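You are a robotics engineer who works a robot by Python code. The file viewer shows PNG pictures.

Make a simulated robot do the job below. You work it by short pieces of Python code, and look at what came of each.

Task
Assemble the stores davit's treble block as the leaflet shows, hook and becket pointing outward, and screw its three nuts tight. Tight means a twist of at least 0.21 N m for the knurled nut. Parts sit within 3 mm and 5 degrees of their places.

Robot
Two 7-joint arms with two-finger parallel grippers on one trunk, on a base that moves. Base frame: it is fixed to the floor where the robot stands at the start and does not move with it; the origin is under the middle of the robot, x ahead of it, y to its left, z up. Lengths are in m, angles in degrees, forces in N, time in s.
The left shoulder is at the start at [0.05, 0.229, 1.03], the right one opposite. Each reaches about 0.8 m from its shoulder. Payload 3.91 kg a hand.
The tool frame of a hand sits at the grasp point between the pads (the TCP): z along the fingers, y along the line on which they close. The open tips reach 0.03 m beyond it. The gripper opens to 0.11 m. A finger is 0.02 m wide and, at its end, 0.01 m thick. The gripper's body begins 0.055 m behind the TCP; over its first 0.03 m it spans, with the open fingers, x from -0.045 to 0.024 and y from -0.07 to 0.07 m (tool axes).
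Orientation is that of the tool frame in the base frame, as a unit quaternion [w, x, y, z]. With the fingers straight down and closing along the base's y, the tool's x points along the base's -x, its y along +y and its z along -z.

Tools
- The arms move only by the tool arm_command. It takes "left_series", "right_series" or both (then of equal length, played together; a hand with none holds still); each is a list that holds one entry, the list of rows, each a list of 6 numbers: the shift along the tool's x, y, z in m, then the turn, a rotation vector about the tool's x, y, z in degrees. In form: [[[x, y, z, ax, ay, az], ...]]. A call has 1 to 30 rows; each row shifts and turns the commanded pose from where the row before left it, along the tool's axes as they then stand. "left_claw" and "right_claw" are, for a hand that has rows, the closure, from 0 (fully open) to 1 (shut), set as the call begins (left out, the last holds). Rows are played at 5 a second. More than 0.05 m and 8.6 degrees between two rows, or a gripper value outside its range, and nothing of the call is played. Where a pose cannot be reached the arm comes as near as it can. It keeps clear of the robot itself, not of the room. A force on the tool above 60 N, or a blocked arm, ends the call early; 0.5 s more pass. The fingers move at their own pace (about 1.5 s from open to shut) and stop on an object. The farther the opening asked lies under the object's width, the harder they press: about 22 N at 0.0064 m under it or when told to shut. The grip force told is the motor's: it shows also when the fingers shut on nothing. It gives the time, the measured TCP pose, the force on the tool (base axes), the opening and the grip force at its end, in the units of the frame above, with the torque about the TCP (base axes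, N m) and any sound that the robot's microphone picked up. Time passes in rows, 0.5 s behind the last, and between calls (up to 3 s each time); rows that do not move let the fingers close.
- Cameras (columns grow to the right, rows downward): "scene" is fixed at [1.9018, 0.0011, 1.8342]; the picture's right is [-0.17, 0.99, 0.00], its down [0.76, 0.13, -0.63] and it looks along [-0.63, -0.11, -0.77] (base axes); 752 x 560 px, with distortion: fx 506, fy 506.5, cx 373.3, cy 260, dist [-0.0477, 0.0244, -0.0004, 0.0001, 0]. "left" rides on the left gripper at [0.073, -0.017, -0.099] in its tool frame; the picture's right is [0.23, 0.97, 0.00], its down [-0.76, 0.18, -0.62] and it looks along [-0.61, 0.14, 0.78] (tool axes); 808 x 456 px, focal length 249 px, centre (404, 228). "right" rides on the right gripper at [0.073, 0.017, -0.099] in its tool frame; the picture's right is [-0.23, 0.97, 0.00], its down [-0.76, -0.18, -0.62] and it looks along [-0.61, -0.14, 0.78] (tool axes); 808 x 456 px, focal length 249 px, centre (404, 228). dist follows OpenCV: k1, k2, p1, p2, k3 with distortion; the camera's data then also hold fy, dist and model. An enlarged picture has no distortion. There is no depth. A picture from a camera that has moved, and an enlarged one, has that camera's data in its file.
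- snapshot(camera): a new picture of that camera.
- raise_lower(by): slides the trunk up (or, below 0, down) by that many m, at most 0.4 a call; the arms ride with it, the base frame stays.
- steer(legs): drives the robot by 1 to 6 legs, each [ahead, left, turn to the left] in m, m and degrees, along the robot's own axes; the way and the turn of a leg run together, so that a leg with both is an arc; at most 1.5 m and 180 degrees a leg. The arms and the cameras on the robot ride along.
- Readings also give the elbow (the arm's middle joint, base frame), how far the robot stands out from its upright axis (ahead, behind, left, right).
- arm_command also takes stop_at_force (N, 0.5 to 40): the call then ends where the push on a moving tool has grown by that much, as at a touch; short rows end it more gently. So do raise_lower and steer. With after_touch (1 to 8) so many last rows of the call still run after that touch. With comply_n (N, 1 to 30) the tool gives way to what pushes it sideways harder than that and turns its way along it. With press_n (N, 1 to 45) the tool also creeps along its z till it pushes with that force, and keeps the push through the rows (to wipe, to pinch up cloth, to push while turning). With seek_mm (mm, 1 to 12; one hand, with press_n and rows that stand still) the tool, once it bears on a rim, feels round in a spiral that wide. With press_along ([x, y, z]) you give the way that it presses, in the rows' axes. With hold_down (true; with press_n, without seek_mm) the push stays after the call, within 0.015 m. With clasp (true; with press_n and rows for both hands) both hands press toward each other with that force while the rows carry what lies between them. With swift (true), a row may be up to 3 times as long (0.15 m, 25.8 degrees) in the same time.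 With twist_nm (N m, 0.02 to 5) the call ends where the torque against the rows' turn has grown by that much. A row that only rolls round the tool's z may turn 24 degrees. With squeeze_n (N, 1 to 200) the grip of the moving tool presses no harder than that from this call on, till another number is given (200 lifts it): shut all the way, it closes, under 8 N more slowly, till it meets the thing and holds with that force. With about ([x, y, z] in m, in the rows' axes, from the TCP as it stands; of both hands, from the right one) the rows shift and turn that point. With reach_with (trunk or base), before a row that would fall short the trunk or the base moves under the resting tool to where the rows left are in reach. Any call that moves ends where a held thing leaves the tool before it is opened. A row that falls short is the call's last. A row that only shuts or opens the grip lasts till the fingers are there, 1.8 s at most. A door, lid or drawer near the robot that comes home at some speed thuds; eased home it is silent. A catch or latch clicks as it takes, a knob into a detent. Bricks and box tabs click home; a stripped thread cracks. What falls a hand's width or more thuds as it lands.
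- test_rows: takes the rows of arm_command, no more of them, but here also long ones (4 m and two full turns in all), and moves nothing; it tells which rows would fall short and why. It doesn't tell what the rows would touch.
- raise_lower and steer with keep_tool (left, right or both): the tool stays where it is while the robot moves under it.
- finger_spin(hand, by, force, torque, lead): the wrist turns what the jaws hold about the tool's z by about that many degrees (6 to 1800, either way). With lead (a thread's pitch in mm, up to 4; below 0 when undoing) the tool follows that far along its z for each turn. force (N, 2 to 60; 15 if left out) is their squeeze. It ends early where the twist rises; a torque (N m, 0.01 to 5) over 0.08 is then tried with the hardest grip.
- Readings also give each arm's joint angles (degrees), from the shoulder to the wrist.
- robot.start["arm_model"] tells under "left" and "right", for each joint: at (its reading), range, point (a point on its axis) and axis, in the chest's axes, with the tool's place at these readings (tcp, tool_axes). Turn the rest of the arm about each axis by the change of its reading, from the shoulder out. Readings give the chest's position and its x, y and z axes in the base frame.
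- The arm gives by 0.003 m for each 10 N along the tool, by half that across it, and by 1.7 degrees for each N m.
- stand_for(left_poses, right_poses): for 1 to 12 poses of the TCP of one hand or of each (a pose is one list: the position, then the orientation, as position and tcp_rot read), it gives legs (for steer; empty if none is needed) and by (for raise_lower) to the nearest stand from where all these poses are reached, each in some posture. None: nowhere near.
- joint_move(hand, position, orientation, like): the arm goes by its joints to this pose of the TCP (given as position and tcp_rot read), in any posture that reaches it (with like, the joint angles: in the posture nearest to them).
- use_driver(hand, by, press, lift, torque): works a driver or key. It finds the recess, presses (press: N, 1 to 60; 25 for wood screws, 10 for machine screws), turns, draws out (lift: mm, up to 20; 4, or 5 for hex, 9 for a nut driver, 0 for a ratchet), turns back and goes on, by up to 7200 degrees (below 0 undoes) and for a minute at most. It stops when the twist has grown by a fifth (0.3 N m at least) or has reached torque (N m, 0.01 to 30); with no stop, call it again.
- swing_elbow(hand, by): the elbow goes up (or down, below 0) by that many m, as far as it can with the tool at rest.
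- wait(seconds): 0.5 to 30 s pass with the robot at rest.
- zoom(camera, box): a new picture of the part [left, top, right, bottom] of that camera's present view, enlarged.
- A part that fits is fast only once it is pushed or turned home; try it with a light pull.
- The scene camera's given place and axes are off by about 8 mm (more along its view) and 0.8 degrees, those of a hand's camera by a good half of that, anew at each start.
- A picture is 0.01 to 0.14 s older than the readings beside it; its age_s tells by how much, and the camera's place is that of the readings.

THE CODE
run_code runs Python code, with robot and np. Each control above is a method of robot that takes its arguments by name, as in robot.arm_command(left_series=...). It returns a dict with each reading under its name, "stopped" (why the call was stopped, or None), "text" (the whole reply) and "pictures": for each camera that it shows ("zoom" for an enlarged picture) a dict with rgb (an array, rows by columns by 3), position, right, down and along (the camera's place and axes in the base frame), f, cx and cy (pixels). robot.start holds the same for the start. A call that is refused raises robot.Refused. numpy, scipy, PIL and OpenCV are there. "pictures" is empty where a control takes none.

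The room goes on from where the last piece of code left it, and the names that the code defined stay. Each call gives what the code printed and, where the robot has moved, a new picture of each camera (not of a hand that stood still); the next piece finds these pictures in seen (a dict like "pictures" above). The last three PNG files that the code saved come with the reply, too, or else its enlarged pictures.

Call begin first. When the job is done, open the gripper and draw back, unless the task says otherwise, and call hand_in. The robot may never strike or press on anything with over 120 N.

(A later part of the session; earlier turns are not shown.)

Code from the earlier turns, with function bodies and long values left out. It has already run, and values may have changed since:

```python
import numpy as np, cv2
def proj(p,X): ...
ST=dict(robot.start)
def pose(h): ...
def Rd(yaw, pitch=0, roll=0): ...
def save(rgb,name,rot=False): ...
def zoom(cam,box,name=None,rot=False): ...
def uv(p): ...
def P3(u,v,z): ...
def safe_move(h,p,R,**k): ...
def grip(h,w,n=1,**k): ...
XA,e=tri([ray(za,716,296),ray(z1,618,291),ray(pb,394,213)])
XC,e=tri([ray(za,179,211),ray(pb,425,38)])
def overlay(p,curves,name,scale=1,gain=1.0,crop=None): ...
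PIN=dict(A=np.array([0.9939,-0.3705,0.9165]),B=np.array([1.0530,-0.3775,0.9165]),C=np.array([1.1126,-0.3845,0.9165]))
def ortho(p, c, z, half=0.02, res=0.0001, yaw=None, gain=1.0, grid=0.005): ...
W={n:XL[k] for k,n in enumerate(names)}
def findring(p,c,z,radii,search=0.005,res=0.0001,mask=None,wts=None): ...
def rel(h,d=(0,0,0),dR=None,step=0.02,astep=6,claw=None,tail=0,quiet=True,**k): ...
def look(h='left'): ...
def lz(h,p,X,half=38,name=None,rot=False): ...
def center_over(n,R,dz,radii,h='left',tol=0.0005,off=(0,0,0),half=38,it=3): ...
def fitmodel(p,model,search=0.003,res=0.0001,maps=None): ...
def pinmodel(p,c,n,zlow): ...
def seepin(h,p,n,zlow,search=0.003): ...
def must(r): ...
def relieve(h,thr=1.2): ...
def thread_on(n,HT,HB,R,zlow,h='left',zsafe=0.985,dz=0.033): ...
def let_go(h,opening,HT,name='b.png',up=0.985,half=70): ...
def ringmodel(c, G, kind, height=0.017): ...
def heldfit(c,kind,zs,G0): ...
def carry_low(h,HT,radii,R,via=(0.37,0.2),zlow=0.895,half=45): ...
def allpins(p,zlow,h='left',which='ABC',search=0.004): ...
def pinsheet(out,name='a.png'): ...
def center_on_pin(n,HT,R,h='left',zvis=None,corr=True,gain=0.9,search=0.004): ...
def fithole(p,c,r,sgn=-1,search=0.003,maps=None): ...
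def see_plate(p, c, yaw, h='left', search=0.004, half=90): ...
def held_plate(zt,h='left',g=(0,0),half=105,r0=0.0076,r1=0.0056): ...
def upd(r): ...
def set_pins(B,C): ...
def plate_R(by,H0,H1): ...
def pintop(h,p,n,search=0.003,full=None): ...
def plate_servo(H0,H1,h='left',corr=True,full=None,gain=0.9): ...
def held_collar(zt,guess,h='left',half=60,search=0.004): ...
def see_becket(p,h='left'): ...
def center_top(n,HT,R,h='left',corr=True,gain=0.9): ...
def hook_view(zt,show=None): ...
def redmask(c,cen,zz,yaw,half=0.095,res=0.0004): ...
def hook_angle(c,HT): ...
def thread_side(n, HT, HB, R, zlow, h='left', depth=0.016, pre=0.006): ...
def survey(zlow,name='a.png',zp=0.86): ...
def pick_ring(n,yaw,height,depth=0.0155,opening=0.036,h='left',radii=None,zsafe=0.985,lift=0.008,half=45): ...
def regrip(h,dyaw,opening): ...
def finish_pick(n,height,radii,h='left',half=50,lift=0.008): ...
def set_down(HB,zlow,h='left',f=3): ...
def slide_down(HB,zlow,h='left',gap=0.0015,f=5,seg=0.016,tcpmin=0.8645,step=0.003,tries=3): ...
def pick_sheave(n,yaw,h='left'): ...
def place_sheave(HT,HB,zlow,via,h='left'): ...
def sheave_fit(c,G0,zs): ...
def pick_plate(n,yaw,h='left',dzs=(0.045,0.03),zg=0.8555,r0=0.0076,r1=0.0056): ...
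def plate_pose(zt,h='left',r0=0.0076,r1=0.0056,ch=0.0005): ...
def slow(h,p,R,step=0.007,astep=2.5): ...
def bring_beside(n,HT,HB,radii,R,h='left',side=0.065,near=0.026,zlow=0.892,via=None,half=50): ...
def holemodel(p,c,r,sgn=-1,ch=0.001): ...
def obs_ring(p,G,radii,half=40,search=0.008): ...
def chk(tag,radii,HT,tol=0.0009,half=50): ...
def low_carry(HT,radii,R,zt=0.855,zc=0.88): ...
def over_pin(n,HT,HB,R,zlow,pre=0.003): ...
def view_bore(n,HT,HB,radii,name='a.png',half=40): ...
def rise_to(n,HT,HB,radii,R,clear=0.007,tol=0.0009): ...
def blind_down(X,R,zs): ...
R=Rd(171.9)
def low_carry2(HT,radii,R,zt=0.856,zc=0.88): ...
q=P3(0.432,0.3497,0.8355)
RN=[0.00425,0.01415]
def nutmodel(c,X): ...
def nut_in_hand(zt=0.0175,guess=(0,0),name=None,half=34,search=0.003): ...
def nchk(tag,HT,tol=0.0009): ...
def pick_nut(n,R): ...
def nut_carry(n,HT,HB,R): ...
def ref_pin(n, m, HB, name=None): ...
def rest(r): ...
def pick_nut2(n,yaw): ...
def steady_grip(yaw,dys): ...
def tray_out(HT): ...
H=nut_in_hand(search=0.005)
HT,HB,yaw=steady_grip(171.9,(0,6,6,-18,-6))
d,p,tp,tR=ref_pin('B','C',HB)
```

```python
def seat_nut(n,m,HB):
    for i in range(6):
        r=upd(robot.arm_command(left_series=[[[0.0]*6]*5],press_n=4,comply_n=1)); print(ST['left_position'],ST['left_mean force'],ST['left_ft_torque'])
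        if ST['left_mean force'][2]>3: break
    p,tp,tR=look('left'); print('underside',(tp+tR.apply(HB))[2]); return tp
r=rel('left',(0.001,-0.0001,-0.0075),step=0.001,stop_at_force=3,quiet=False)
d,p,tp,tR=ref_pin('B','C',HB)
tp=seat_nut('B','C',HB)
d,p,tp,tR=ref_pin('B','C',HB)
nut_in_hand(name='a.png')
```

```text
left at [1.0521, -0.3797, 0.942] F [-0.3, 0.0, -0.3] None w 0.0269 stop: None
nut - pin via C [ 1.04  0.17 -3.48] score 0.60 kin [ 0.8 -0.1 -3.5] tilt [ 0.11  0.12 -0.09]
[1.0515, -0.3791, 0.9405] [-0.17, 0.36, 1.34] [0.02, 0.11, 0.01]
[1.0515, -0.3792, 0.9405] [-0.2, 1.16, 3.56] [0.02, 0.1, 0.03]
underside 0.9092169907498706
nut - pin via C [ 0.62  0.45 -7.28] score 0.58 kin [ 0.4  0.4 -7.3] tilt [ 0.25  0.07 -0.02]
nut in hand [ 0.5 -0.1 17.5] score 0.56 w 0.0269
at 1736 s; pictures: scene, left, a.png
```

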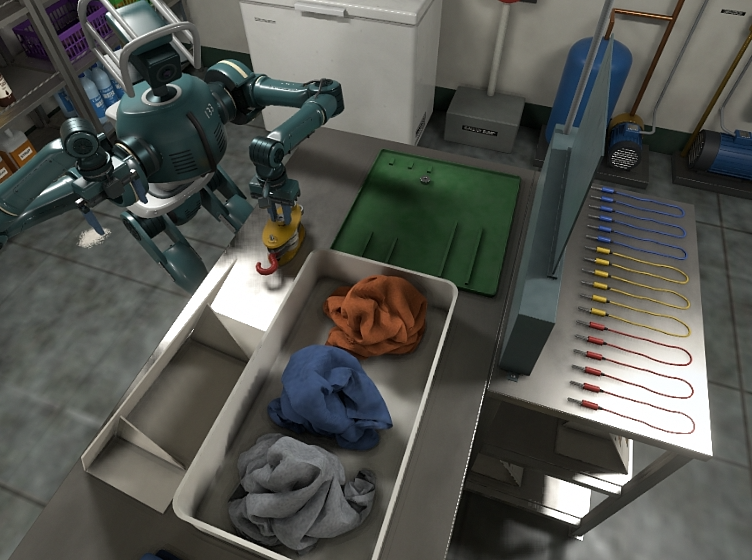

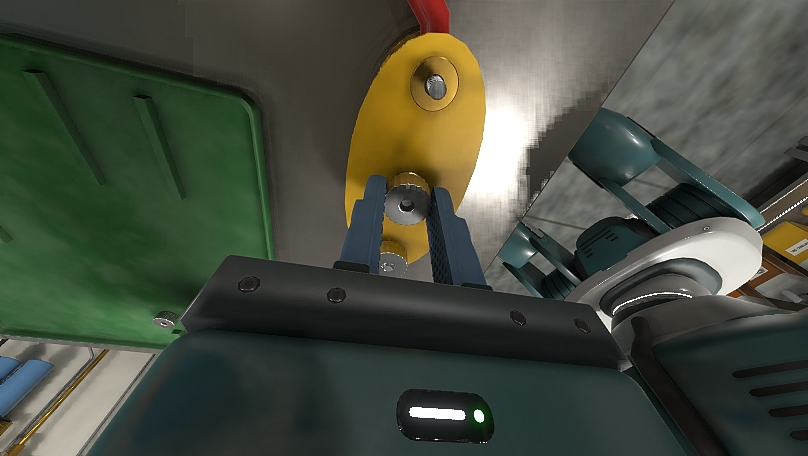

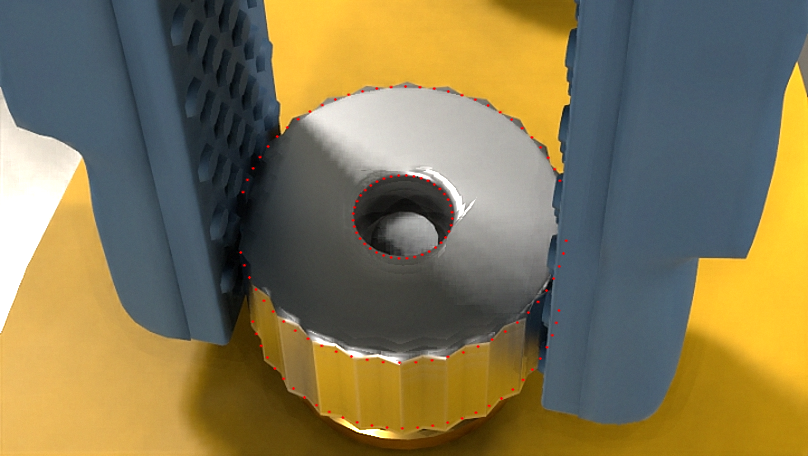

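```python
r=upd(robot.arm_command(left_series=[[[0,0,0,0,0,16.0]]*10+[[0.0]*6]*2],press_n=4,twist_nm=0.15,about=[0.0004,0,0])); print(r['stopped'],ST['left_position'],ST['left_mean force'],ST['left_ft_torque'],ST['left_joint angles'],ST['left_grip_width'],rest(r))
p,tp,tR=look('left'); print(tp)
nut_in_hand(name='a.png')
zoom('scene',[262,208,302,248],'b.png')
```

```text
None [1.052, -0.3792, 0.9391] [0.2, 0.42, 3.16] [-0.02, 0.03, 0.05] [94.9, 9.9, -77.9, 90.5, -85.0, 102.9, -150.3] 0.0269 ["left joints allow a turn about the tool's z of: [20.0, -360.0]", 'stops so far: 2']
[ 1.052  -0.3784  0.9393]
nut in hand [ 0.4 -0.3 17.5] score 0.62 w 0.0269
at 1739 s; pictures: scene, left, a.png, b.png
```

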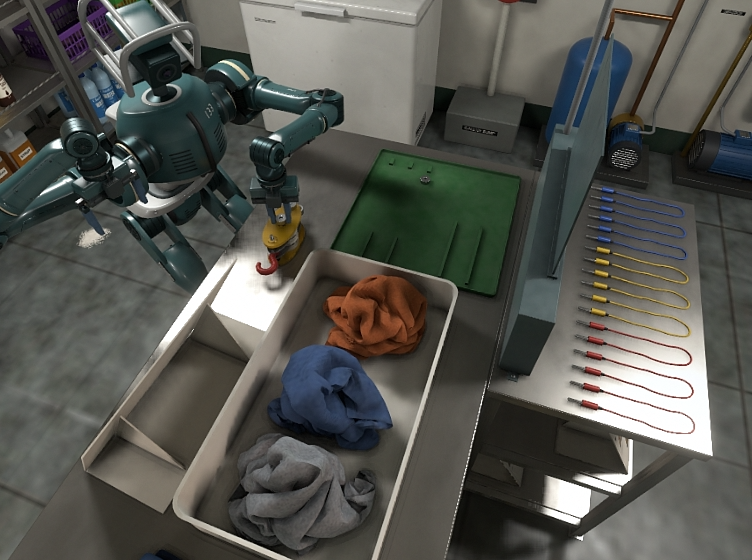

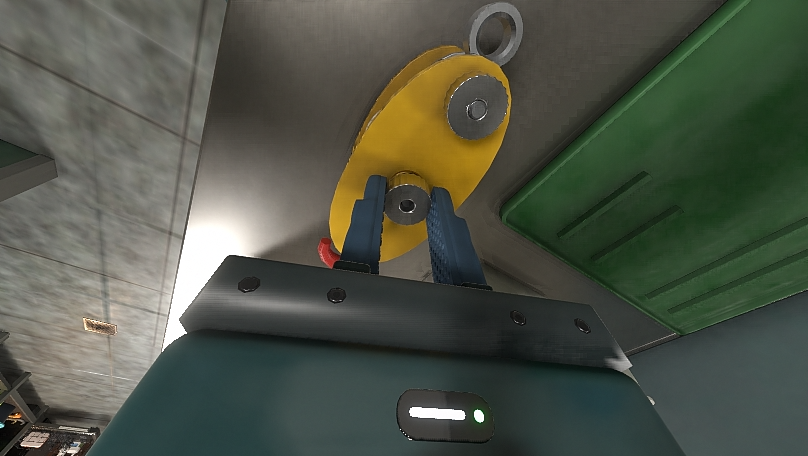

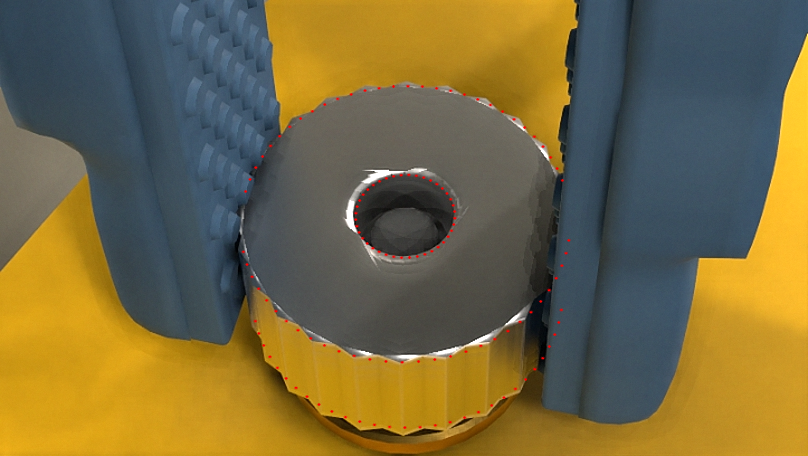

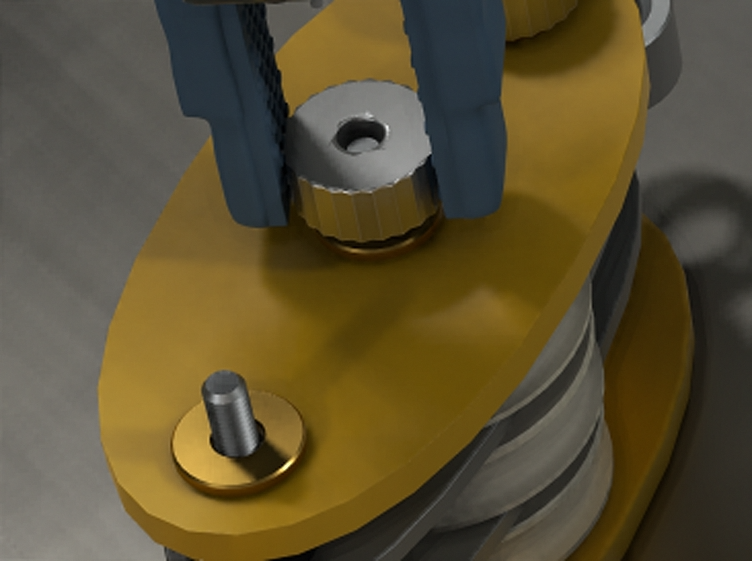

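```python
def run_down(by,zt=0.0175,box=None):
    r=upd(robot.finger_spin(hand='left',by=by,force=15,lead=1.25)); print(r['stopped'],rest(r),ST['left_position'],ST['left_joint angles'],ST['left_grip_width'],ST['clock'])
    H=nut_in_hand(zt,name='a.png')
    if box: zoom('scene',box,'b.png')
    return r
rel('left',(0,0,0.0015))
grip('left',0.038,n=1)
must(upd(robot.arm_command(left_series=[[[0,0,0,0,0,-20.0]]*8])))
H=nut_in_hand(); print(pose('left')[0],ST['left_joint angles'])
r=run_down(1080,box=[262,208,302,248])
```

```text
left grip 0.038 force 0.0 None
nut in hand [-0.5 -1.2 17.5] score 0.61 w 0.038
[ 1.053  -0.3808  0.9382] [106.1, 10.8, -91.3, 90.4, -74.0, 91.8, 7.9]
None ['stops so far: 2', 'fingers rolled: 1080.0', 'strokes: 8'] [1.0528, -0.3794, 0.9333] [97.1, 10.0, -81.5, 89.9, -82.3, 100.7, 8.3] 0.0441 1808.5
nut in hand [-0.2  0.1 17.5] score 0.63 w 0.0441
at 1809 s; pictures: scene, left, a.png, b.png
```

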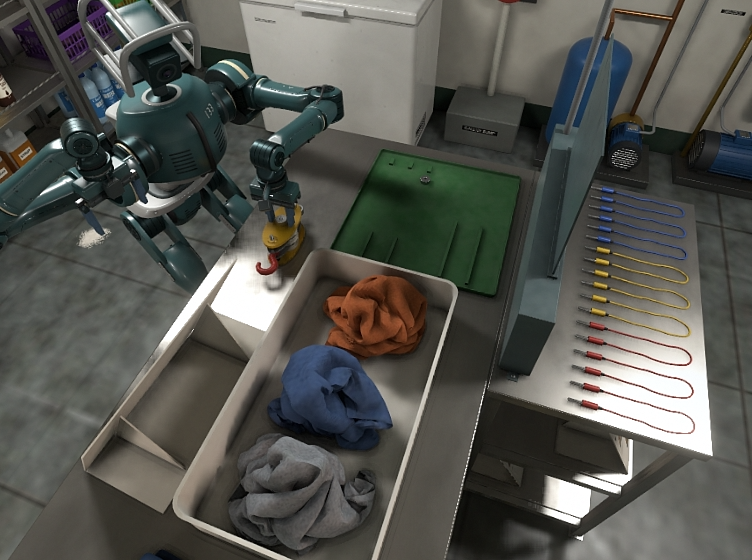

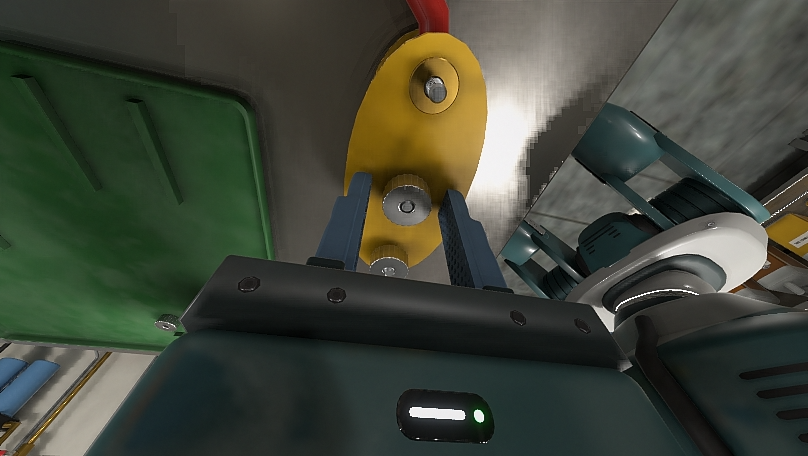

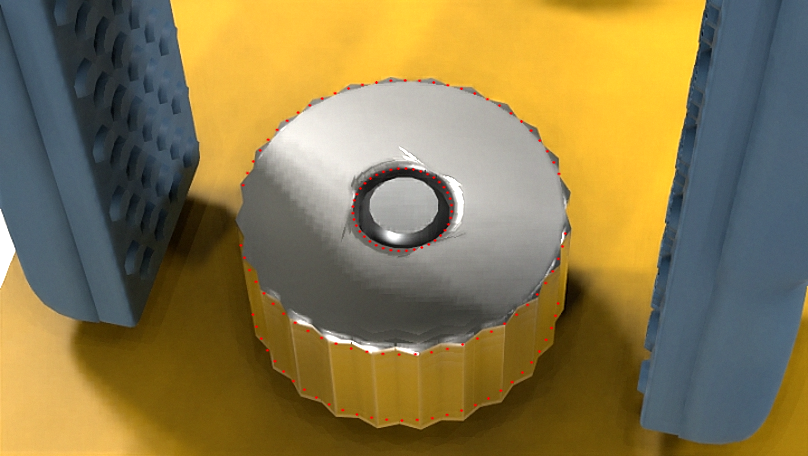

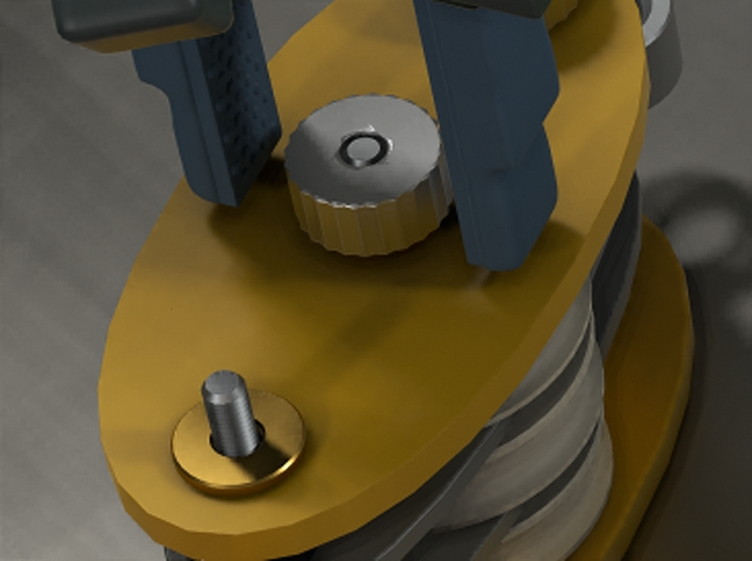

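```python
rel('left',(0,0,0.002))
r=run_down(1000,0.0185,box=[262,208,302,248])
```

```text
it turns too hard, or the strokes slip, at about 0.26 N m ['stops so far: 2', 'fingers rolled: 642.0', 'strokes: 7', 'stopped: it turns too hard, or the strokes slip, at about 0.26 N m'] [1.052, -0.3812, 0.9351] [95.8, 10.1, -79.7, 90.6, -84.0, 101.2, -13.8] 0.0439 1862.5
nut in hand [-1.  -0.2 18.5] score 0.56 w 0.0439
at 1863 s; pictures: scene, left, a.png, b.png
```

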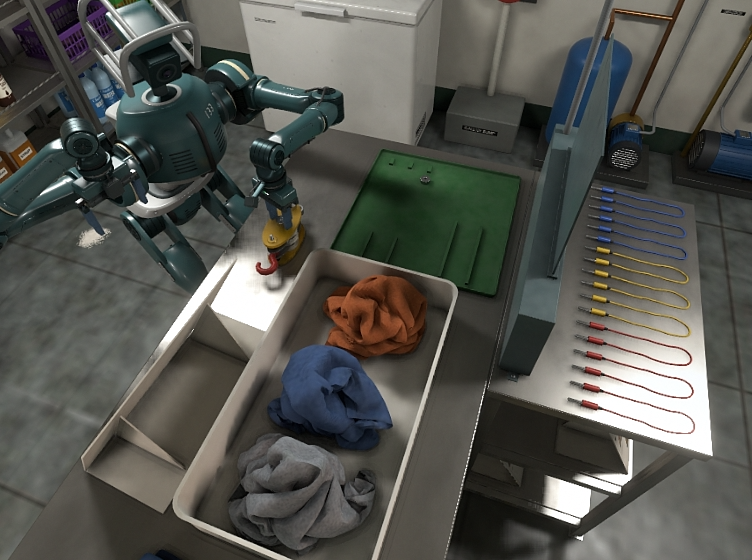

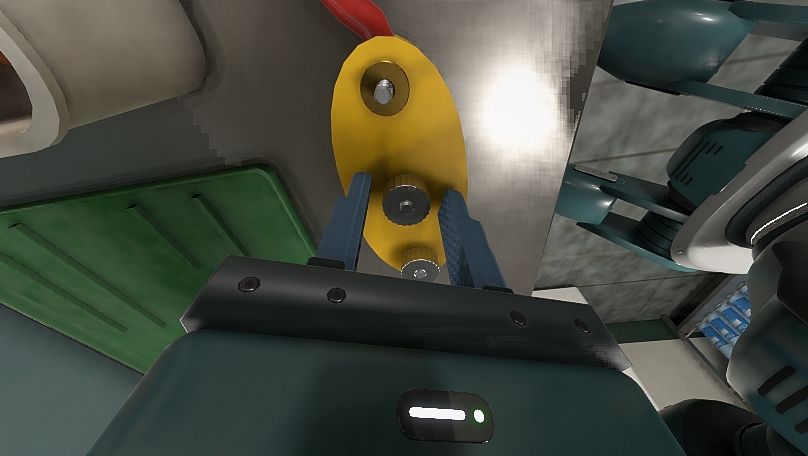

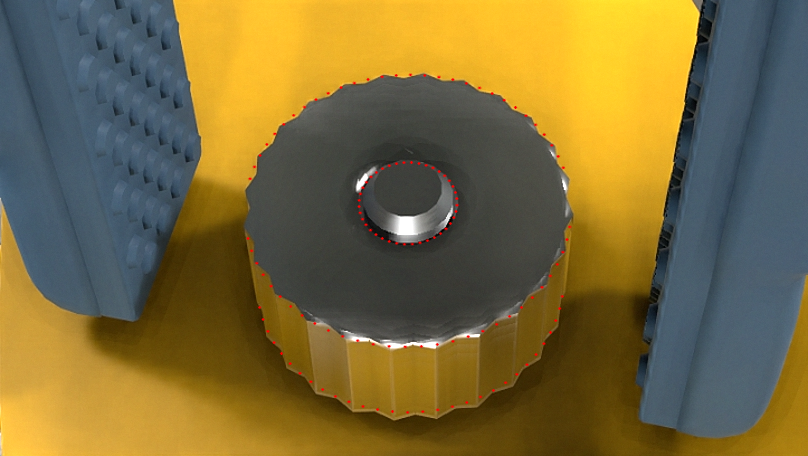

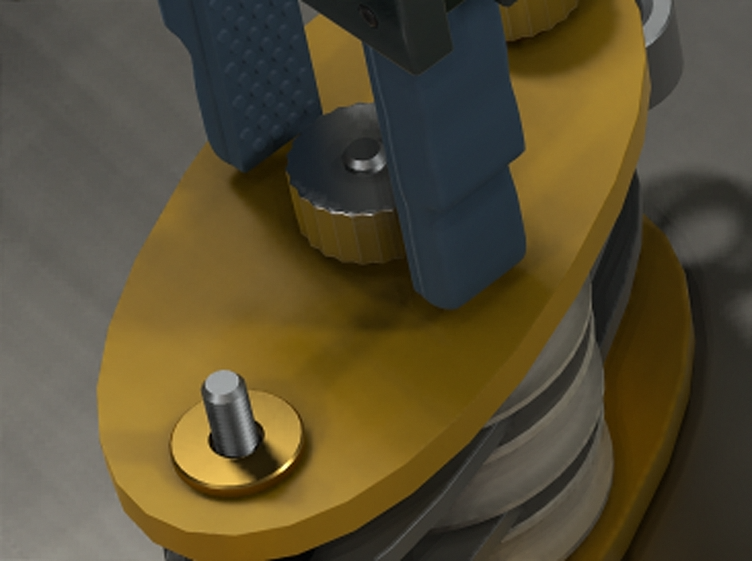

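```python
must(rel('left',(0,0,0.03),step=0.01,stop_at_force=6))
must(safe_move('left',P3(0.30,0.32,0.955),Rd(171),quiet=True))
n='n3'; R3=Rd(171.9)
must(safe_move('left',W[n]+[0,0,0.055],R3,claw=1-0.04/0.11,quiet=True))
z,tp=center_over(n,R3,0.042,RN,tol=0.0008,it=2,half=34)
must(rel('left',(0,0,0.858-tp[2]),step=0.004,stop_at_force=3))
z,tp=center_over(n,R3,0.858-W[n][2],RN,tol=0.0004,it=1,half=34)
r=rel('left',(0,0,-0.007),step=0.001,stop_at_force=2.5,quiet=False)
HT,HB,yaw=steady_grip(171.9,(0,8,8,-24,-8))
slow('left',P3(0.225,0.305,0.858),R,step=0.008,astep=3); nchk('tray',HT)
```

```text
n3 [753.9877 -34.1002 836.2116] score 0.75 d [  2.3   1.6 -11.2] ang 0.48
n3 [753.7877 -35.0002 836.2116] score 0.64 d [-1.7  0.5 -1.7] ang 0.31
n3 [753.0877 -36.0002 836.2116] score 0.68 d [-0.2 -1.1 -1.2] ang 0.35
left at [0.7536, -0.035, 0.855] F [-0.3, 0.2, -0.8] None w 0.0402 stop: stopped in row 6 (left hand): the force on the tool changed by as much as was asked; the commanded pose now lies on the row's line, as far along as the tool got
nut in hand [-0.8 -1.1 17.5] score 0.51 w 0.0401
nut in hand [ 1.   0.7 17.5] score 0.53 w 0.0401
nut in hand [-0.   1.  17.5] score 0.52 w 0.0401
left grip 0.0281 force 22.4 None
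yaw 171.9 width 0.0281
left grip 0.0381 force 0.0 None
nut in hand [ 0.3 -0.8 17.5] score 0.49 w 0.0378
left grip 0.0275 force 21.9 None
yaw 179.9 width 0.0275
left grip 0.0378 force 0.1 None
nut in hand [ 0.5 -0.3 17.5] score 0.50 w 0.0378
left grip 0.0269 force 22.1 None
yaw 187.9 width 0.0269
nut in hand [ 0.5 -0.  17.5] score 0.46 w 0.0269
nut in hand [ 0.5 -0.3 17.5] score 0.53 w 0.0269
    tray
at 1892 s; pictures: scene, left, a.png
```

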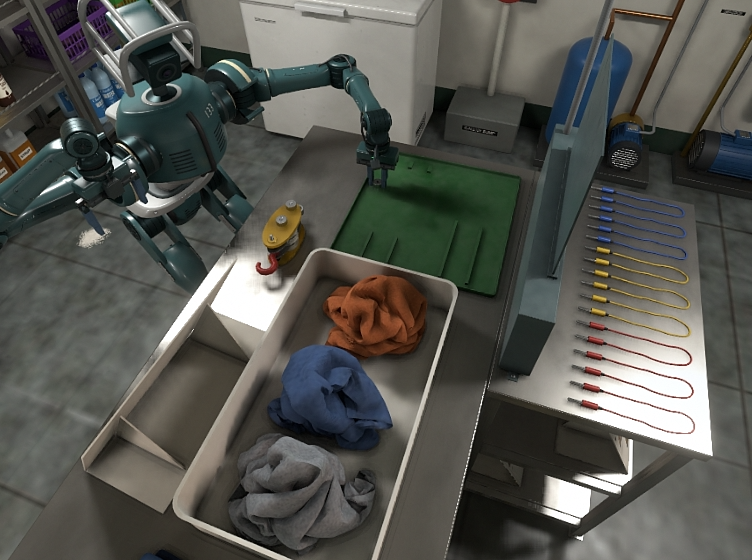

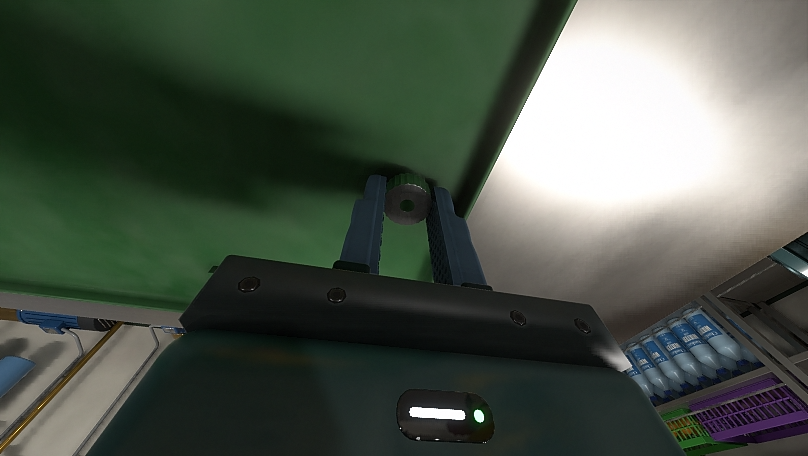

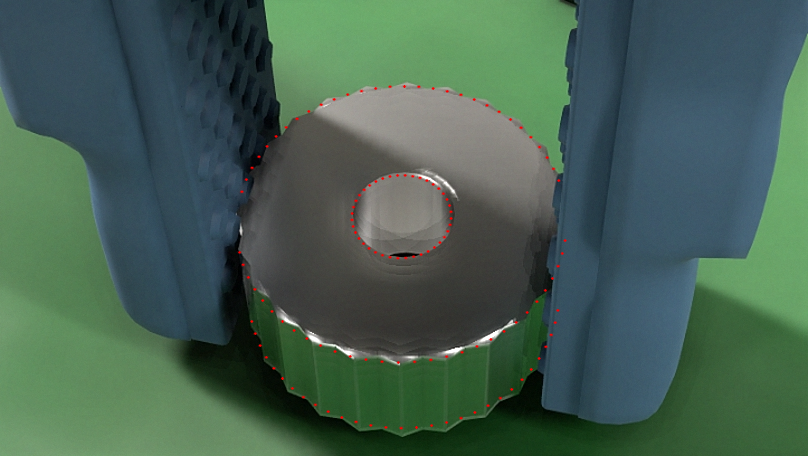

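```python
slow('left',P3(0.235,0.295,0.876),R,step=0.007)
slow('left',P3(0.265,0.232,0.876),R,step=0.008)
slow('left',P3(0.28,0.21,0.856),R,step=0.007); nchk('rim',HT)
nut_carry('C',HT,HB,R)
def washer_arc(p,n):
    c=np.array([PIN[n][0],PIN[n][1],0.9022]); z=lz('left',p,c,40)
    o=np.array(z['position']); a0=np.arctan2(o[1]-c[1],o[0]-c[0]); t=a0+np.linspace(-1.15,1.15,40)
    m=[(np.c_[c[0]+r_*np.cos(t),c[1]+r_*np.sin(t),np.full(len(t),zz)],np.c_[-np.sin(t),np.cos(t),0*t]) for r_,zz in ((0.01145,0.9022),(0.0119,0.9017))]
    d,s,Xm=fitmodel(z,m,0.003); return c+d,s,z,Xm
p,tp,tR=look('left'); Xp,s,_,_=seepin('left',p,'C',0.9025,0.004); Xw,sw,z,Xm=washer_arc(p,'C'); WO=(Xw-Xp)*[1,1,0]; print('washer - pin',WO*1000,s,sw)
over_pin('C',HT,HB,R,0.9025,pre=0.003)
def ref_washer(n,HB):
    p,tp,tR=look('left'); Xw,sw,z,Xm=washer_arc(p,n); d=tp+tR.apply(HB)-(Xw-WO); d[2]=(tp+tR.apply(HB))[2]-PIN[n][2]
    print('nut - pin via washer',(d*1000).round(2),'score %.2f'%sw,'kin',((tp+tR.apply(HB)-PIN[n])*1000).round(1)); save(overlay(z,[Xm],None,1,1.6)[::-1,::-1],'a.png'); return d
d=ref_washer('C',HB)
```

```text
nut in hand [ 0.5 -0.2 17.5] score 0.43 w 0.0269
    rim
nut in hand [ 0.3 -0.2 17.5] score 0.46 w 0.0269
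    table
nut in hand [ 0.4 -0.2 17.5] score 0.45 w 0.0269
    7 cm
nut in hand [ 0.7  0.1 17.5] score 0.44 w 0.0269
    up
nut in hand [ 0.6  0.1 17.5] score 0.51 w 0.0269
    near
washer - pin [-0.2  0.  -0. ] 0.605524970237214 0.8010995586134106
C [-0.1 -1.1  0. ] score 0.63
C [-0.1 -1.2  0. ] score 0.64
cross [30.9 -4.6 -3.7]
nut - pin via washer [ 0.21 -0.34  2.9 ] score 0.88 kin [0.4 0.4 2.9]
at 1919 s; pictures: scene, left, a.png
```

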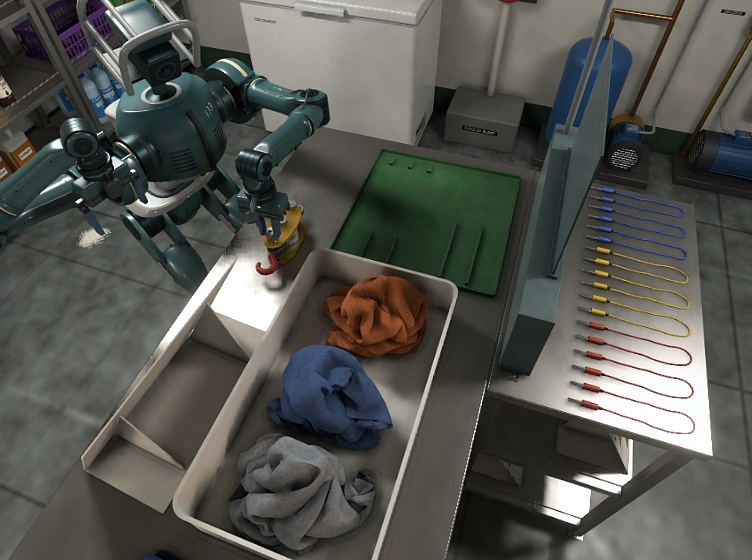

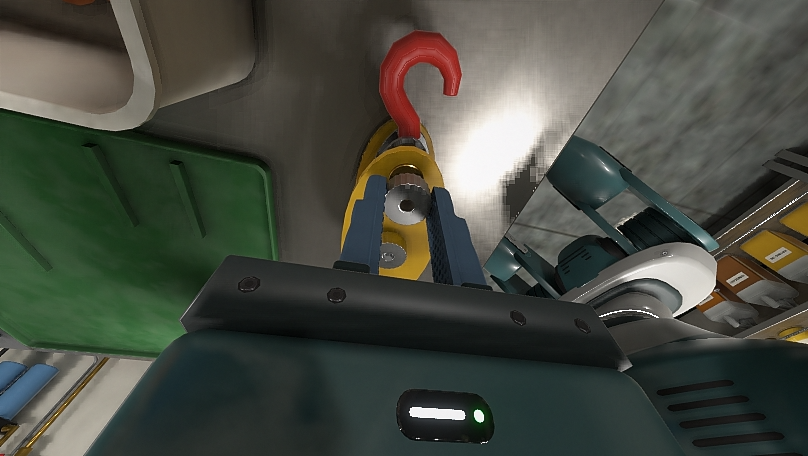

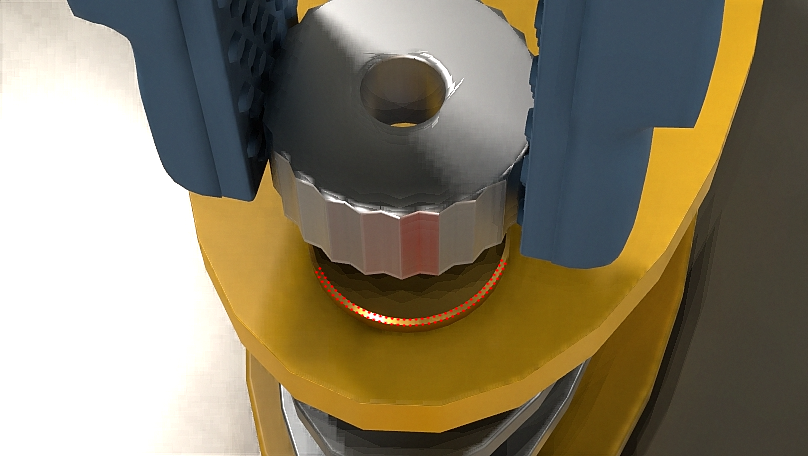

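```python
r=rel('left',(0.0001,0.0003,-0.007),step=0.001,stop_at_force=3,quiet=False)
d=ref_washer('C',HB)
tp=seat_nut('C','B',HB)
nut_in_hand(name='a.png')
```

```text
left at [1.1112, -0.3893, 0.9434] F [-0.3, -0.5, -0.5] None w 0.0269 stop: None
nut - pin via washer [ 0.79  0.29 -3.09] score 0.76 kin [ 0.1 -0.  -3.1]
[1.1131, -0.388, 0.9382] [0.03, 0.34, 0.76] [0.02, 0.08, 0.01]
[1.1131, -0.388, 0.9382] [0.46, 0.45, 3.62] [0.07, 0.05, -0.02]
underside 0.9078164442436338
nut in hand [ 0.6  0.1 17.5] score 0.56 w 0.0269
at 1925 s; pictures: scene, left, a.png
```

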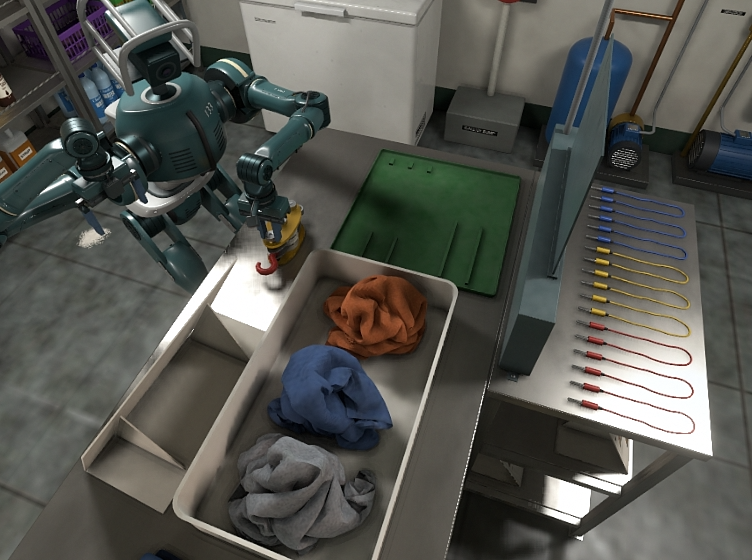

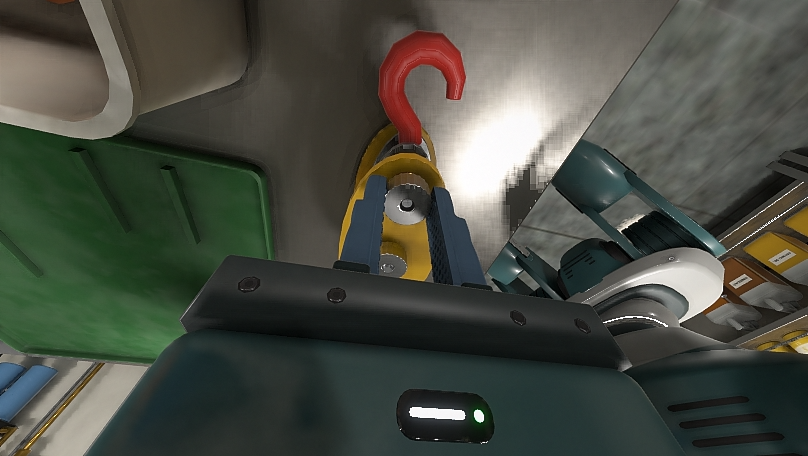

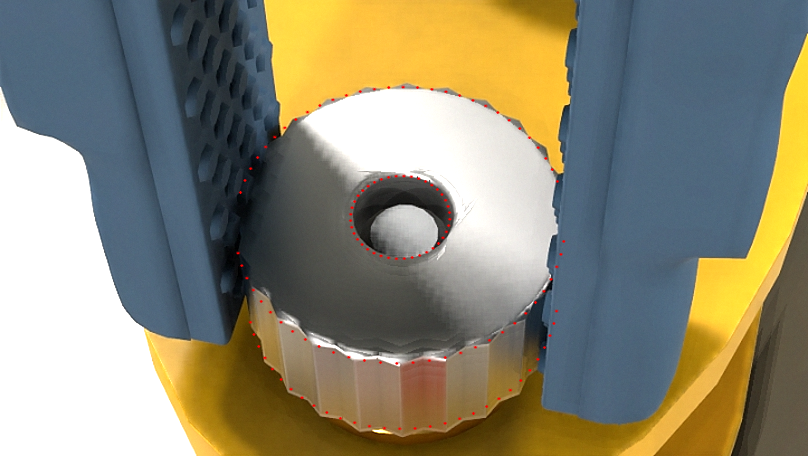

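```python
r=upd(robot.arm_command(left_series=[[[0,0,0,0,0,16.0]]*10+[[0.0]*6]*2],press_n=4,twist_nm=0.15,about=[0.0005,0,0])); print(r['stopped'],ST['left_position'],ST['left_mean force'],ST['left_ft_torque'],ST['left_joint angles'],ST['left_grip_width'],rest(r))
must(r)
rel('left',(0,0,0.0015))
grip('left',0.038,n=1)
must(upd(robot.arm_command(left_series=[[[0,0,0,0,0,-20.0]]*8])))
H=nut_in_hand(); print(pose('left')[0],ST['left_joint angles'])
r=run_down(720,box=[250,200,330,280])
```

```text
None [1.112, -0.3876, 0.9385] [-0.05, -0.39, 3.17] [0.01, 0.09, 0.03] [96.0, -0.9, -80.2, 76.5, -86.4, 100.6, -153.7] 0.0269 ["left joints allow a turn about the tool's z of: [10.0, -330.0]", 'stops so far: 2']
left grip 0.038 force 0.1 None
nut in hand [ 0.1  0.4 17.5] score 0.62 w 0.038
[ 1.1114 -0.3879  0.938 ] [99.1, -0.5, -84.2, 76.5, -82.5, 97.6, 6.0]
None ['stops so far: 2', 'fingers rolled: 720.0', 'strokes: 6'] [1.1115, -0.3881, 0.9332] [99.3, -0.2, -85.2, 76.6, -81.6, 96.7, 5.7] 0.0446 1977.1
nut in hand [-0.   0.2 17.5] score 0.61 w 0.0446
at 1978 s; pictures: scene, left, a.png, b.png
```

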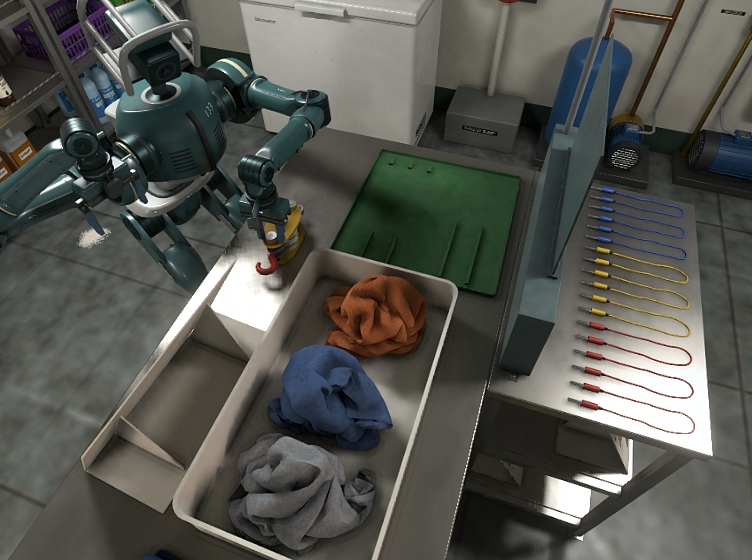

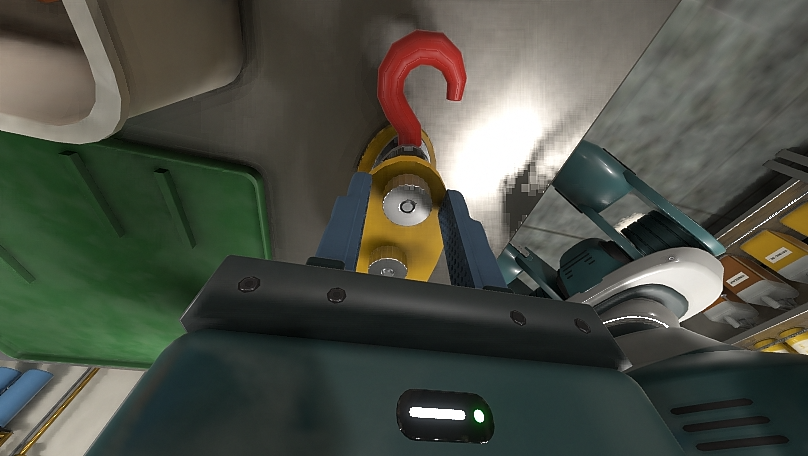

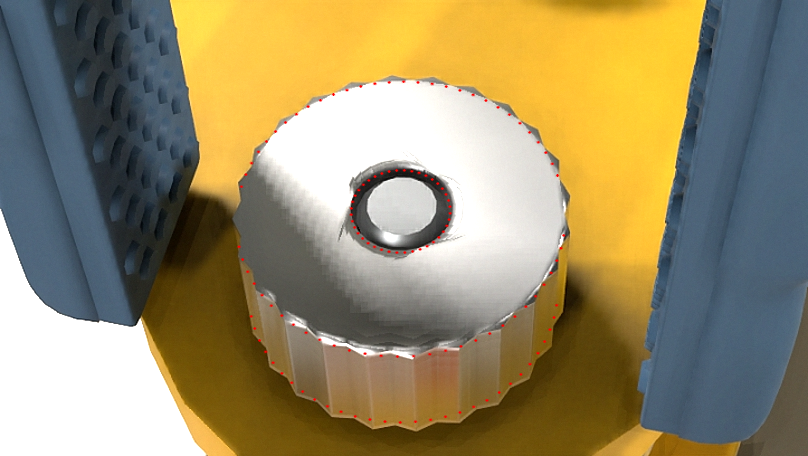

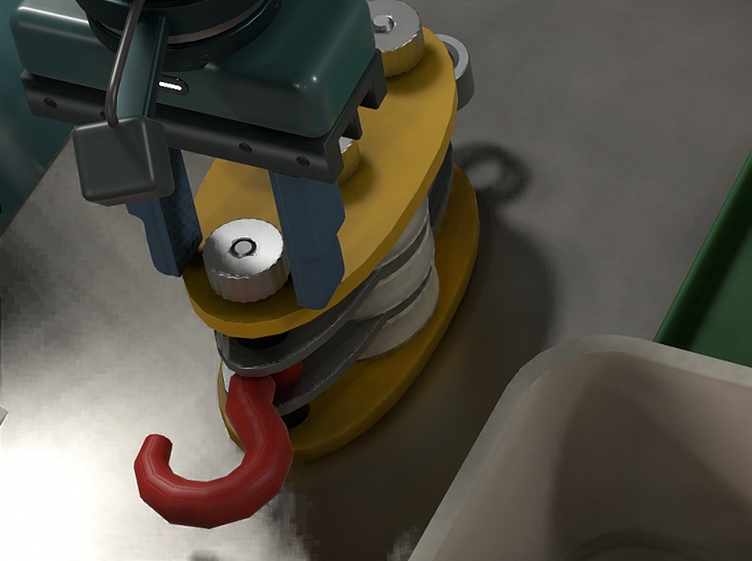

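```python
must(rel('left',(0,0,0.035),step=0.01,stop_at_force=6,claw=1-0.044/0.11))
def tops(p,which='ABC'):
    out={}
    for n in which:
        X,s,z,Xm=pintop('left',p,n); out[n]=X; print(n,((X-PIN[n])*1000).round(1),'score %.2f'%s,proj(p,X).round())
    return out
must(safe_move('left',P3(0.56,0.15,1.0),Rd(82),claw=0,quiet=True))
p,tp,tR=look('left'); T=tops(p)
A_,B_,C_=T['A'],T['B'],T['C']; e=(C_-A_)/np.linalg.norm(C_-A_); m=(A_+B_+C_)/3; by=np.degrees(np.arctan2(e[1],e[0])); print(m,uv(m),by,np.linalg.norm(C_-A_))
PIN['A'],PIN['B'],PIN['C']=m-0.06*e,m,m+0.06*e; nv=np.array([-e[1],e[0],0])
# camera straight above the hook
q=PIN['C']+e*0.06+nv*0.073+e*0.017; must(safe_move('left',[q[0],q[1],0.985],Rd(by+90),quiet=True))
p,tp,tR=look('left'); print(proj(p,PIN['C']+e*0.06-[0,0,0.056]))
z=lz('left',p,PIN['C']+e*0.04-[0,0,0.05],90); XC=tops(p,'C')['C']
save(ortho(z,XC+e*0.04,0.8595,(0.06,0.04),0.00015,yaw=by+90,gain=1.4,grid=0.005),'a.png')
q=PIN['A']-e*0.045+nv*0.08+e*0.017; must(safe_move('left',[q[0],q[1],0.985],Rd(by+90),quiet=True))
p,tp,tR=look('left')
z=lz('left',p,PIN['A']-e*0.02-[0,0,0.04],70); XA=tops(p,'A')['A']
save(ortho(z,XA-e*0.02,0.868,(0.04,0.03),0.0001,yaw=by+90,gain=1.4,grid=0.005),'b.png')
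```

```text
A [0.6 1.5 0. ] score 0.41 [531. 182.]
B [0.1 0.3 0. ] score 0.45 [463. 166.]
C [-0.2  1.   0. ] score 0.60 [389. 148.]
[ 1.0524 -0.3791  0.9165] [0.5151 0.1446] -8.368060251891167 0.11917368762898774
SKIP left hand would fall short: row 3 (row 3: joint 2 at its end (1 is at the shoulder); short by 0.011 m and 0.0 degrees; the last pose is in reach with the trunk moved by 0.1 m; with reach_with the robot looks for a place from which the rows are in reach)
Traceback (most recent call last):
  File "code198", line 12, in <module>
    q=PIN['C']+e*0.06+nv*0.073+e*0.017; must(safe_move('left',[q[0],q[1],0.985],Rd(by+90),quiet=True))
                                        ~~~~^^^^^^^^^^^^^^^^^^^^^^^^^^^^^^^^^^^^^^^^^^^^^^^^^^^^^^^^^^
  File "code39", line 5, in must
    if r is None or r['stopped']: raise Exception('stopped: %s'%(None if r is None else r['stopped']))
                                  ^^^^^^^^^^^^^^^^^^^^^^^^^^^^^^^^^^^^^^^^^^^^^^^^^^^^^^^^^^^^^^^^^^^^
Exception: stopped: None
at 1983 s; pictures: scene, left, 3042_zoom.png, 3043_zoom.png, 3044_zoom.png
```

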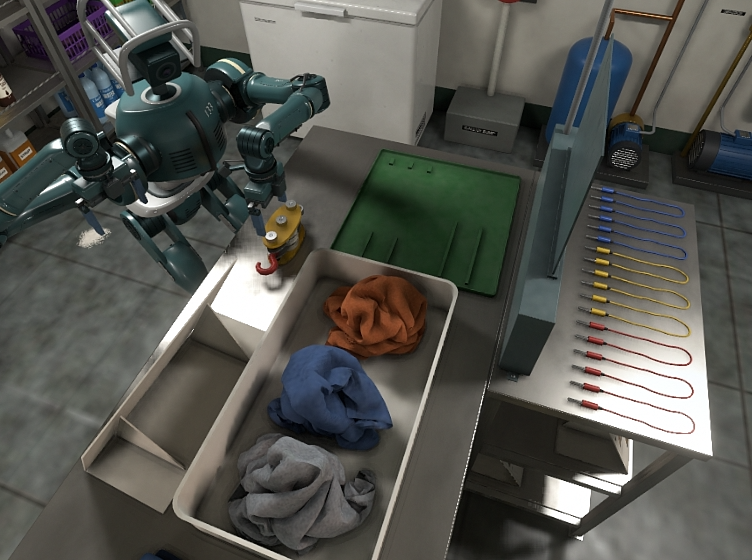

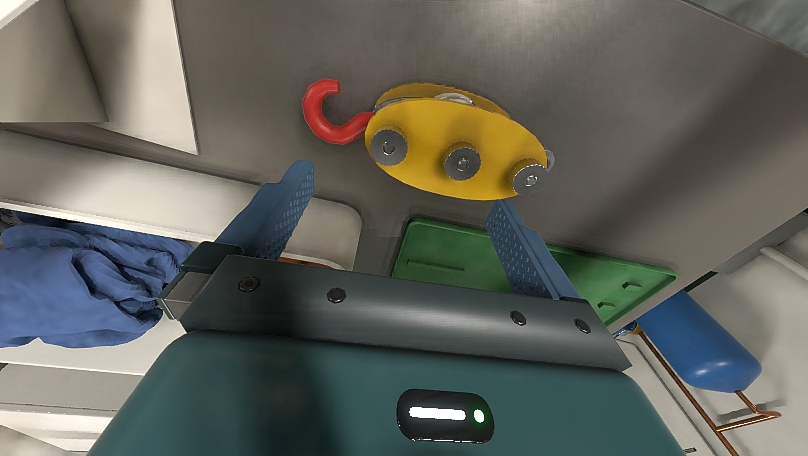

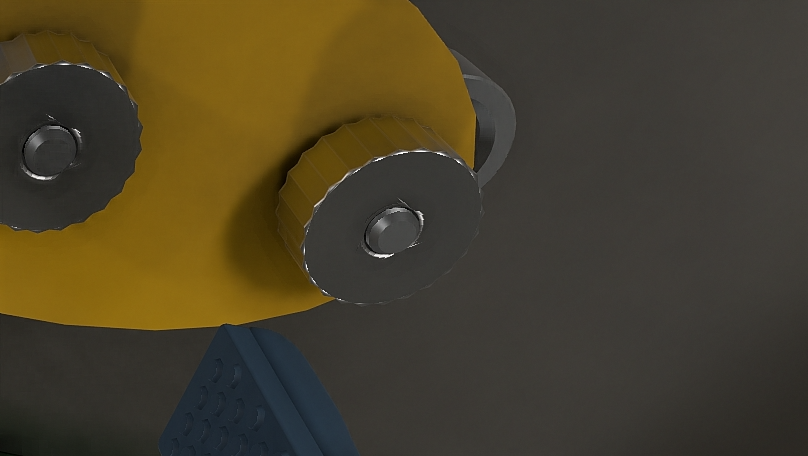

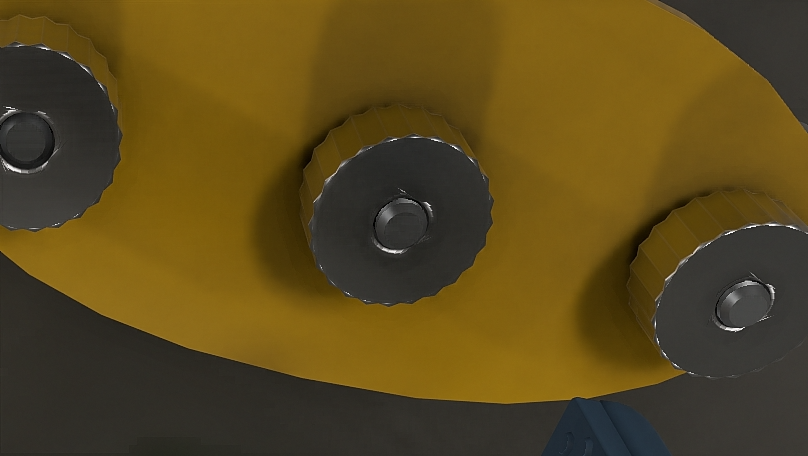

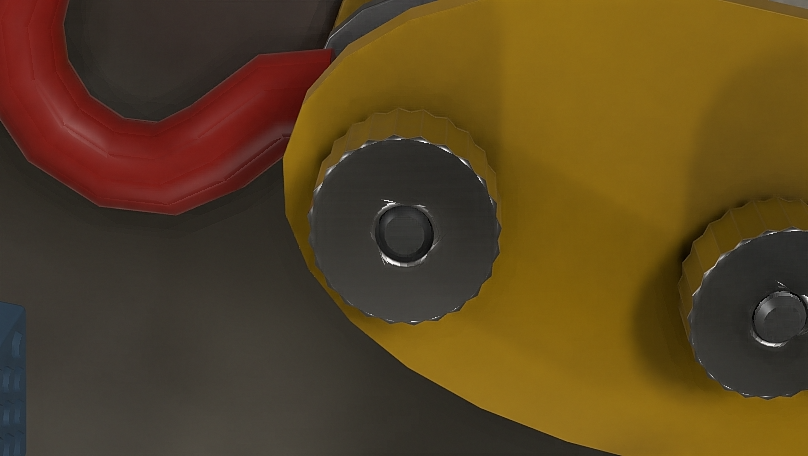

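```python
def hook_view(name):
    q=PIN['C']-e*0.005-nv*0.017; must(safe_move('left',[q[0],q[1],0.985],Rd(by+180),claw=0,quiet=True))
    p,tp,tR=look('left'); T=tops(p,'BC'); XC=T['C']; print('B->C yaw',np.degrees(np.arctan2(*(T['C']-T['B'])[[1,0]])))
    z=lz('left',p,PIN['C']+e*0.04-[0,0,0.05],95)
    save(ortho(z,XC+e*0.04,0.8595,(0.06,0.04),0.00015,yaw=by+90,gain=1.4,grid=0.005),name)
def becket_view(name):
    q=PIN['A']-e*0.04+nv*0.078+e*0.017; must(safe_move('left',[q[0],q[1],0.985],Rd(by+90),quiet=True))
    p,tp,tR=look('left'); XA=tops(p,'A')['A']
    z=lz('left',p,PIN['A']-e*0.02-[0,0,0.04],70)
    X,s=findring(z,XA-e*0.033,0.868,[0.009,0.011,0.0145],0.006); d=X-XA; print('becket ring: along %.1f across %.1f mm, angle %.1f'%(d@e*1000,d@nv*1000,np.degrees(np.arctan2(d@nv,-d@e))),'score %.2f'%s)
    save(ortho(z,XA-e*0.02,0.868,(0.04,0.03),0.0001,yaw=by+90,gain=1.4,grid=0.005),name)
hook_view('a.png'); becket_view('b.png')
```

```text
B [-1.  -0.7  0. ] score 0.45 [374. 221.]
C [-0.9 -0.9  0. ] score 0.78 [387. 156.]
B->C yaw -8.542742317199416
A [-0.8  0.6  0. ] score 0.89 [396.  26.]
becket ring: along -30.5 across 0.1 mm, angle 0.1 score 0.67
at 1990 s; pictures: scene, left, a.png, b.png
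```

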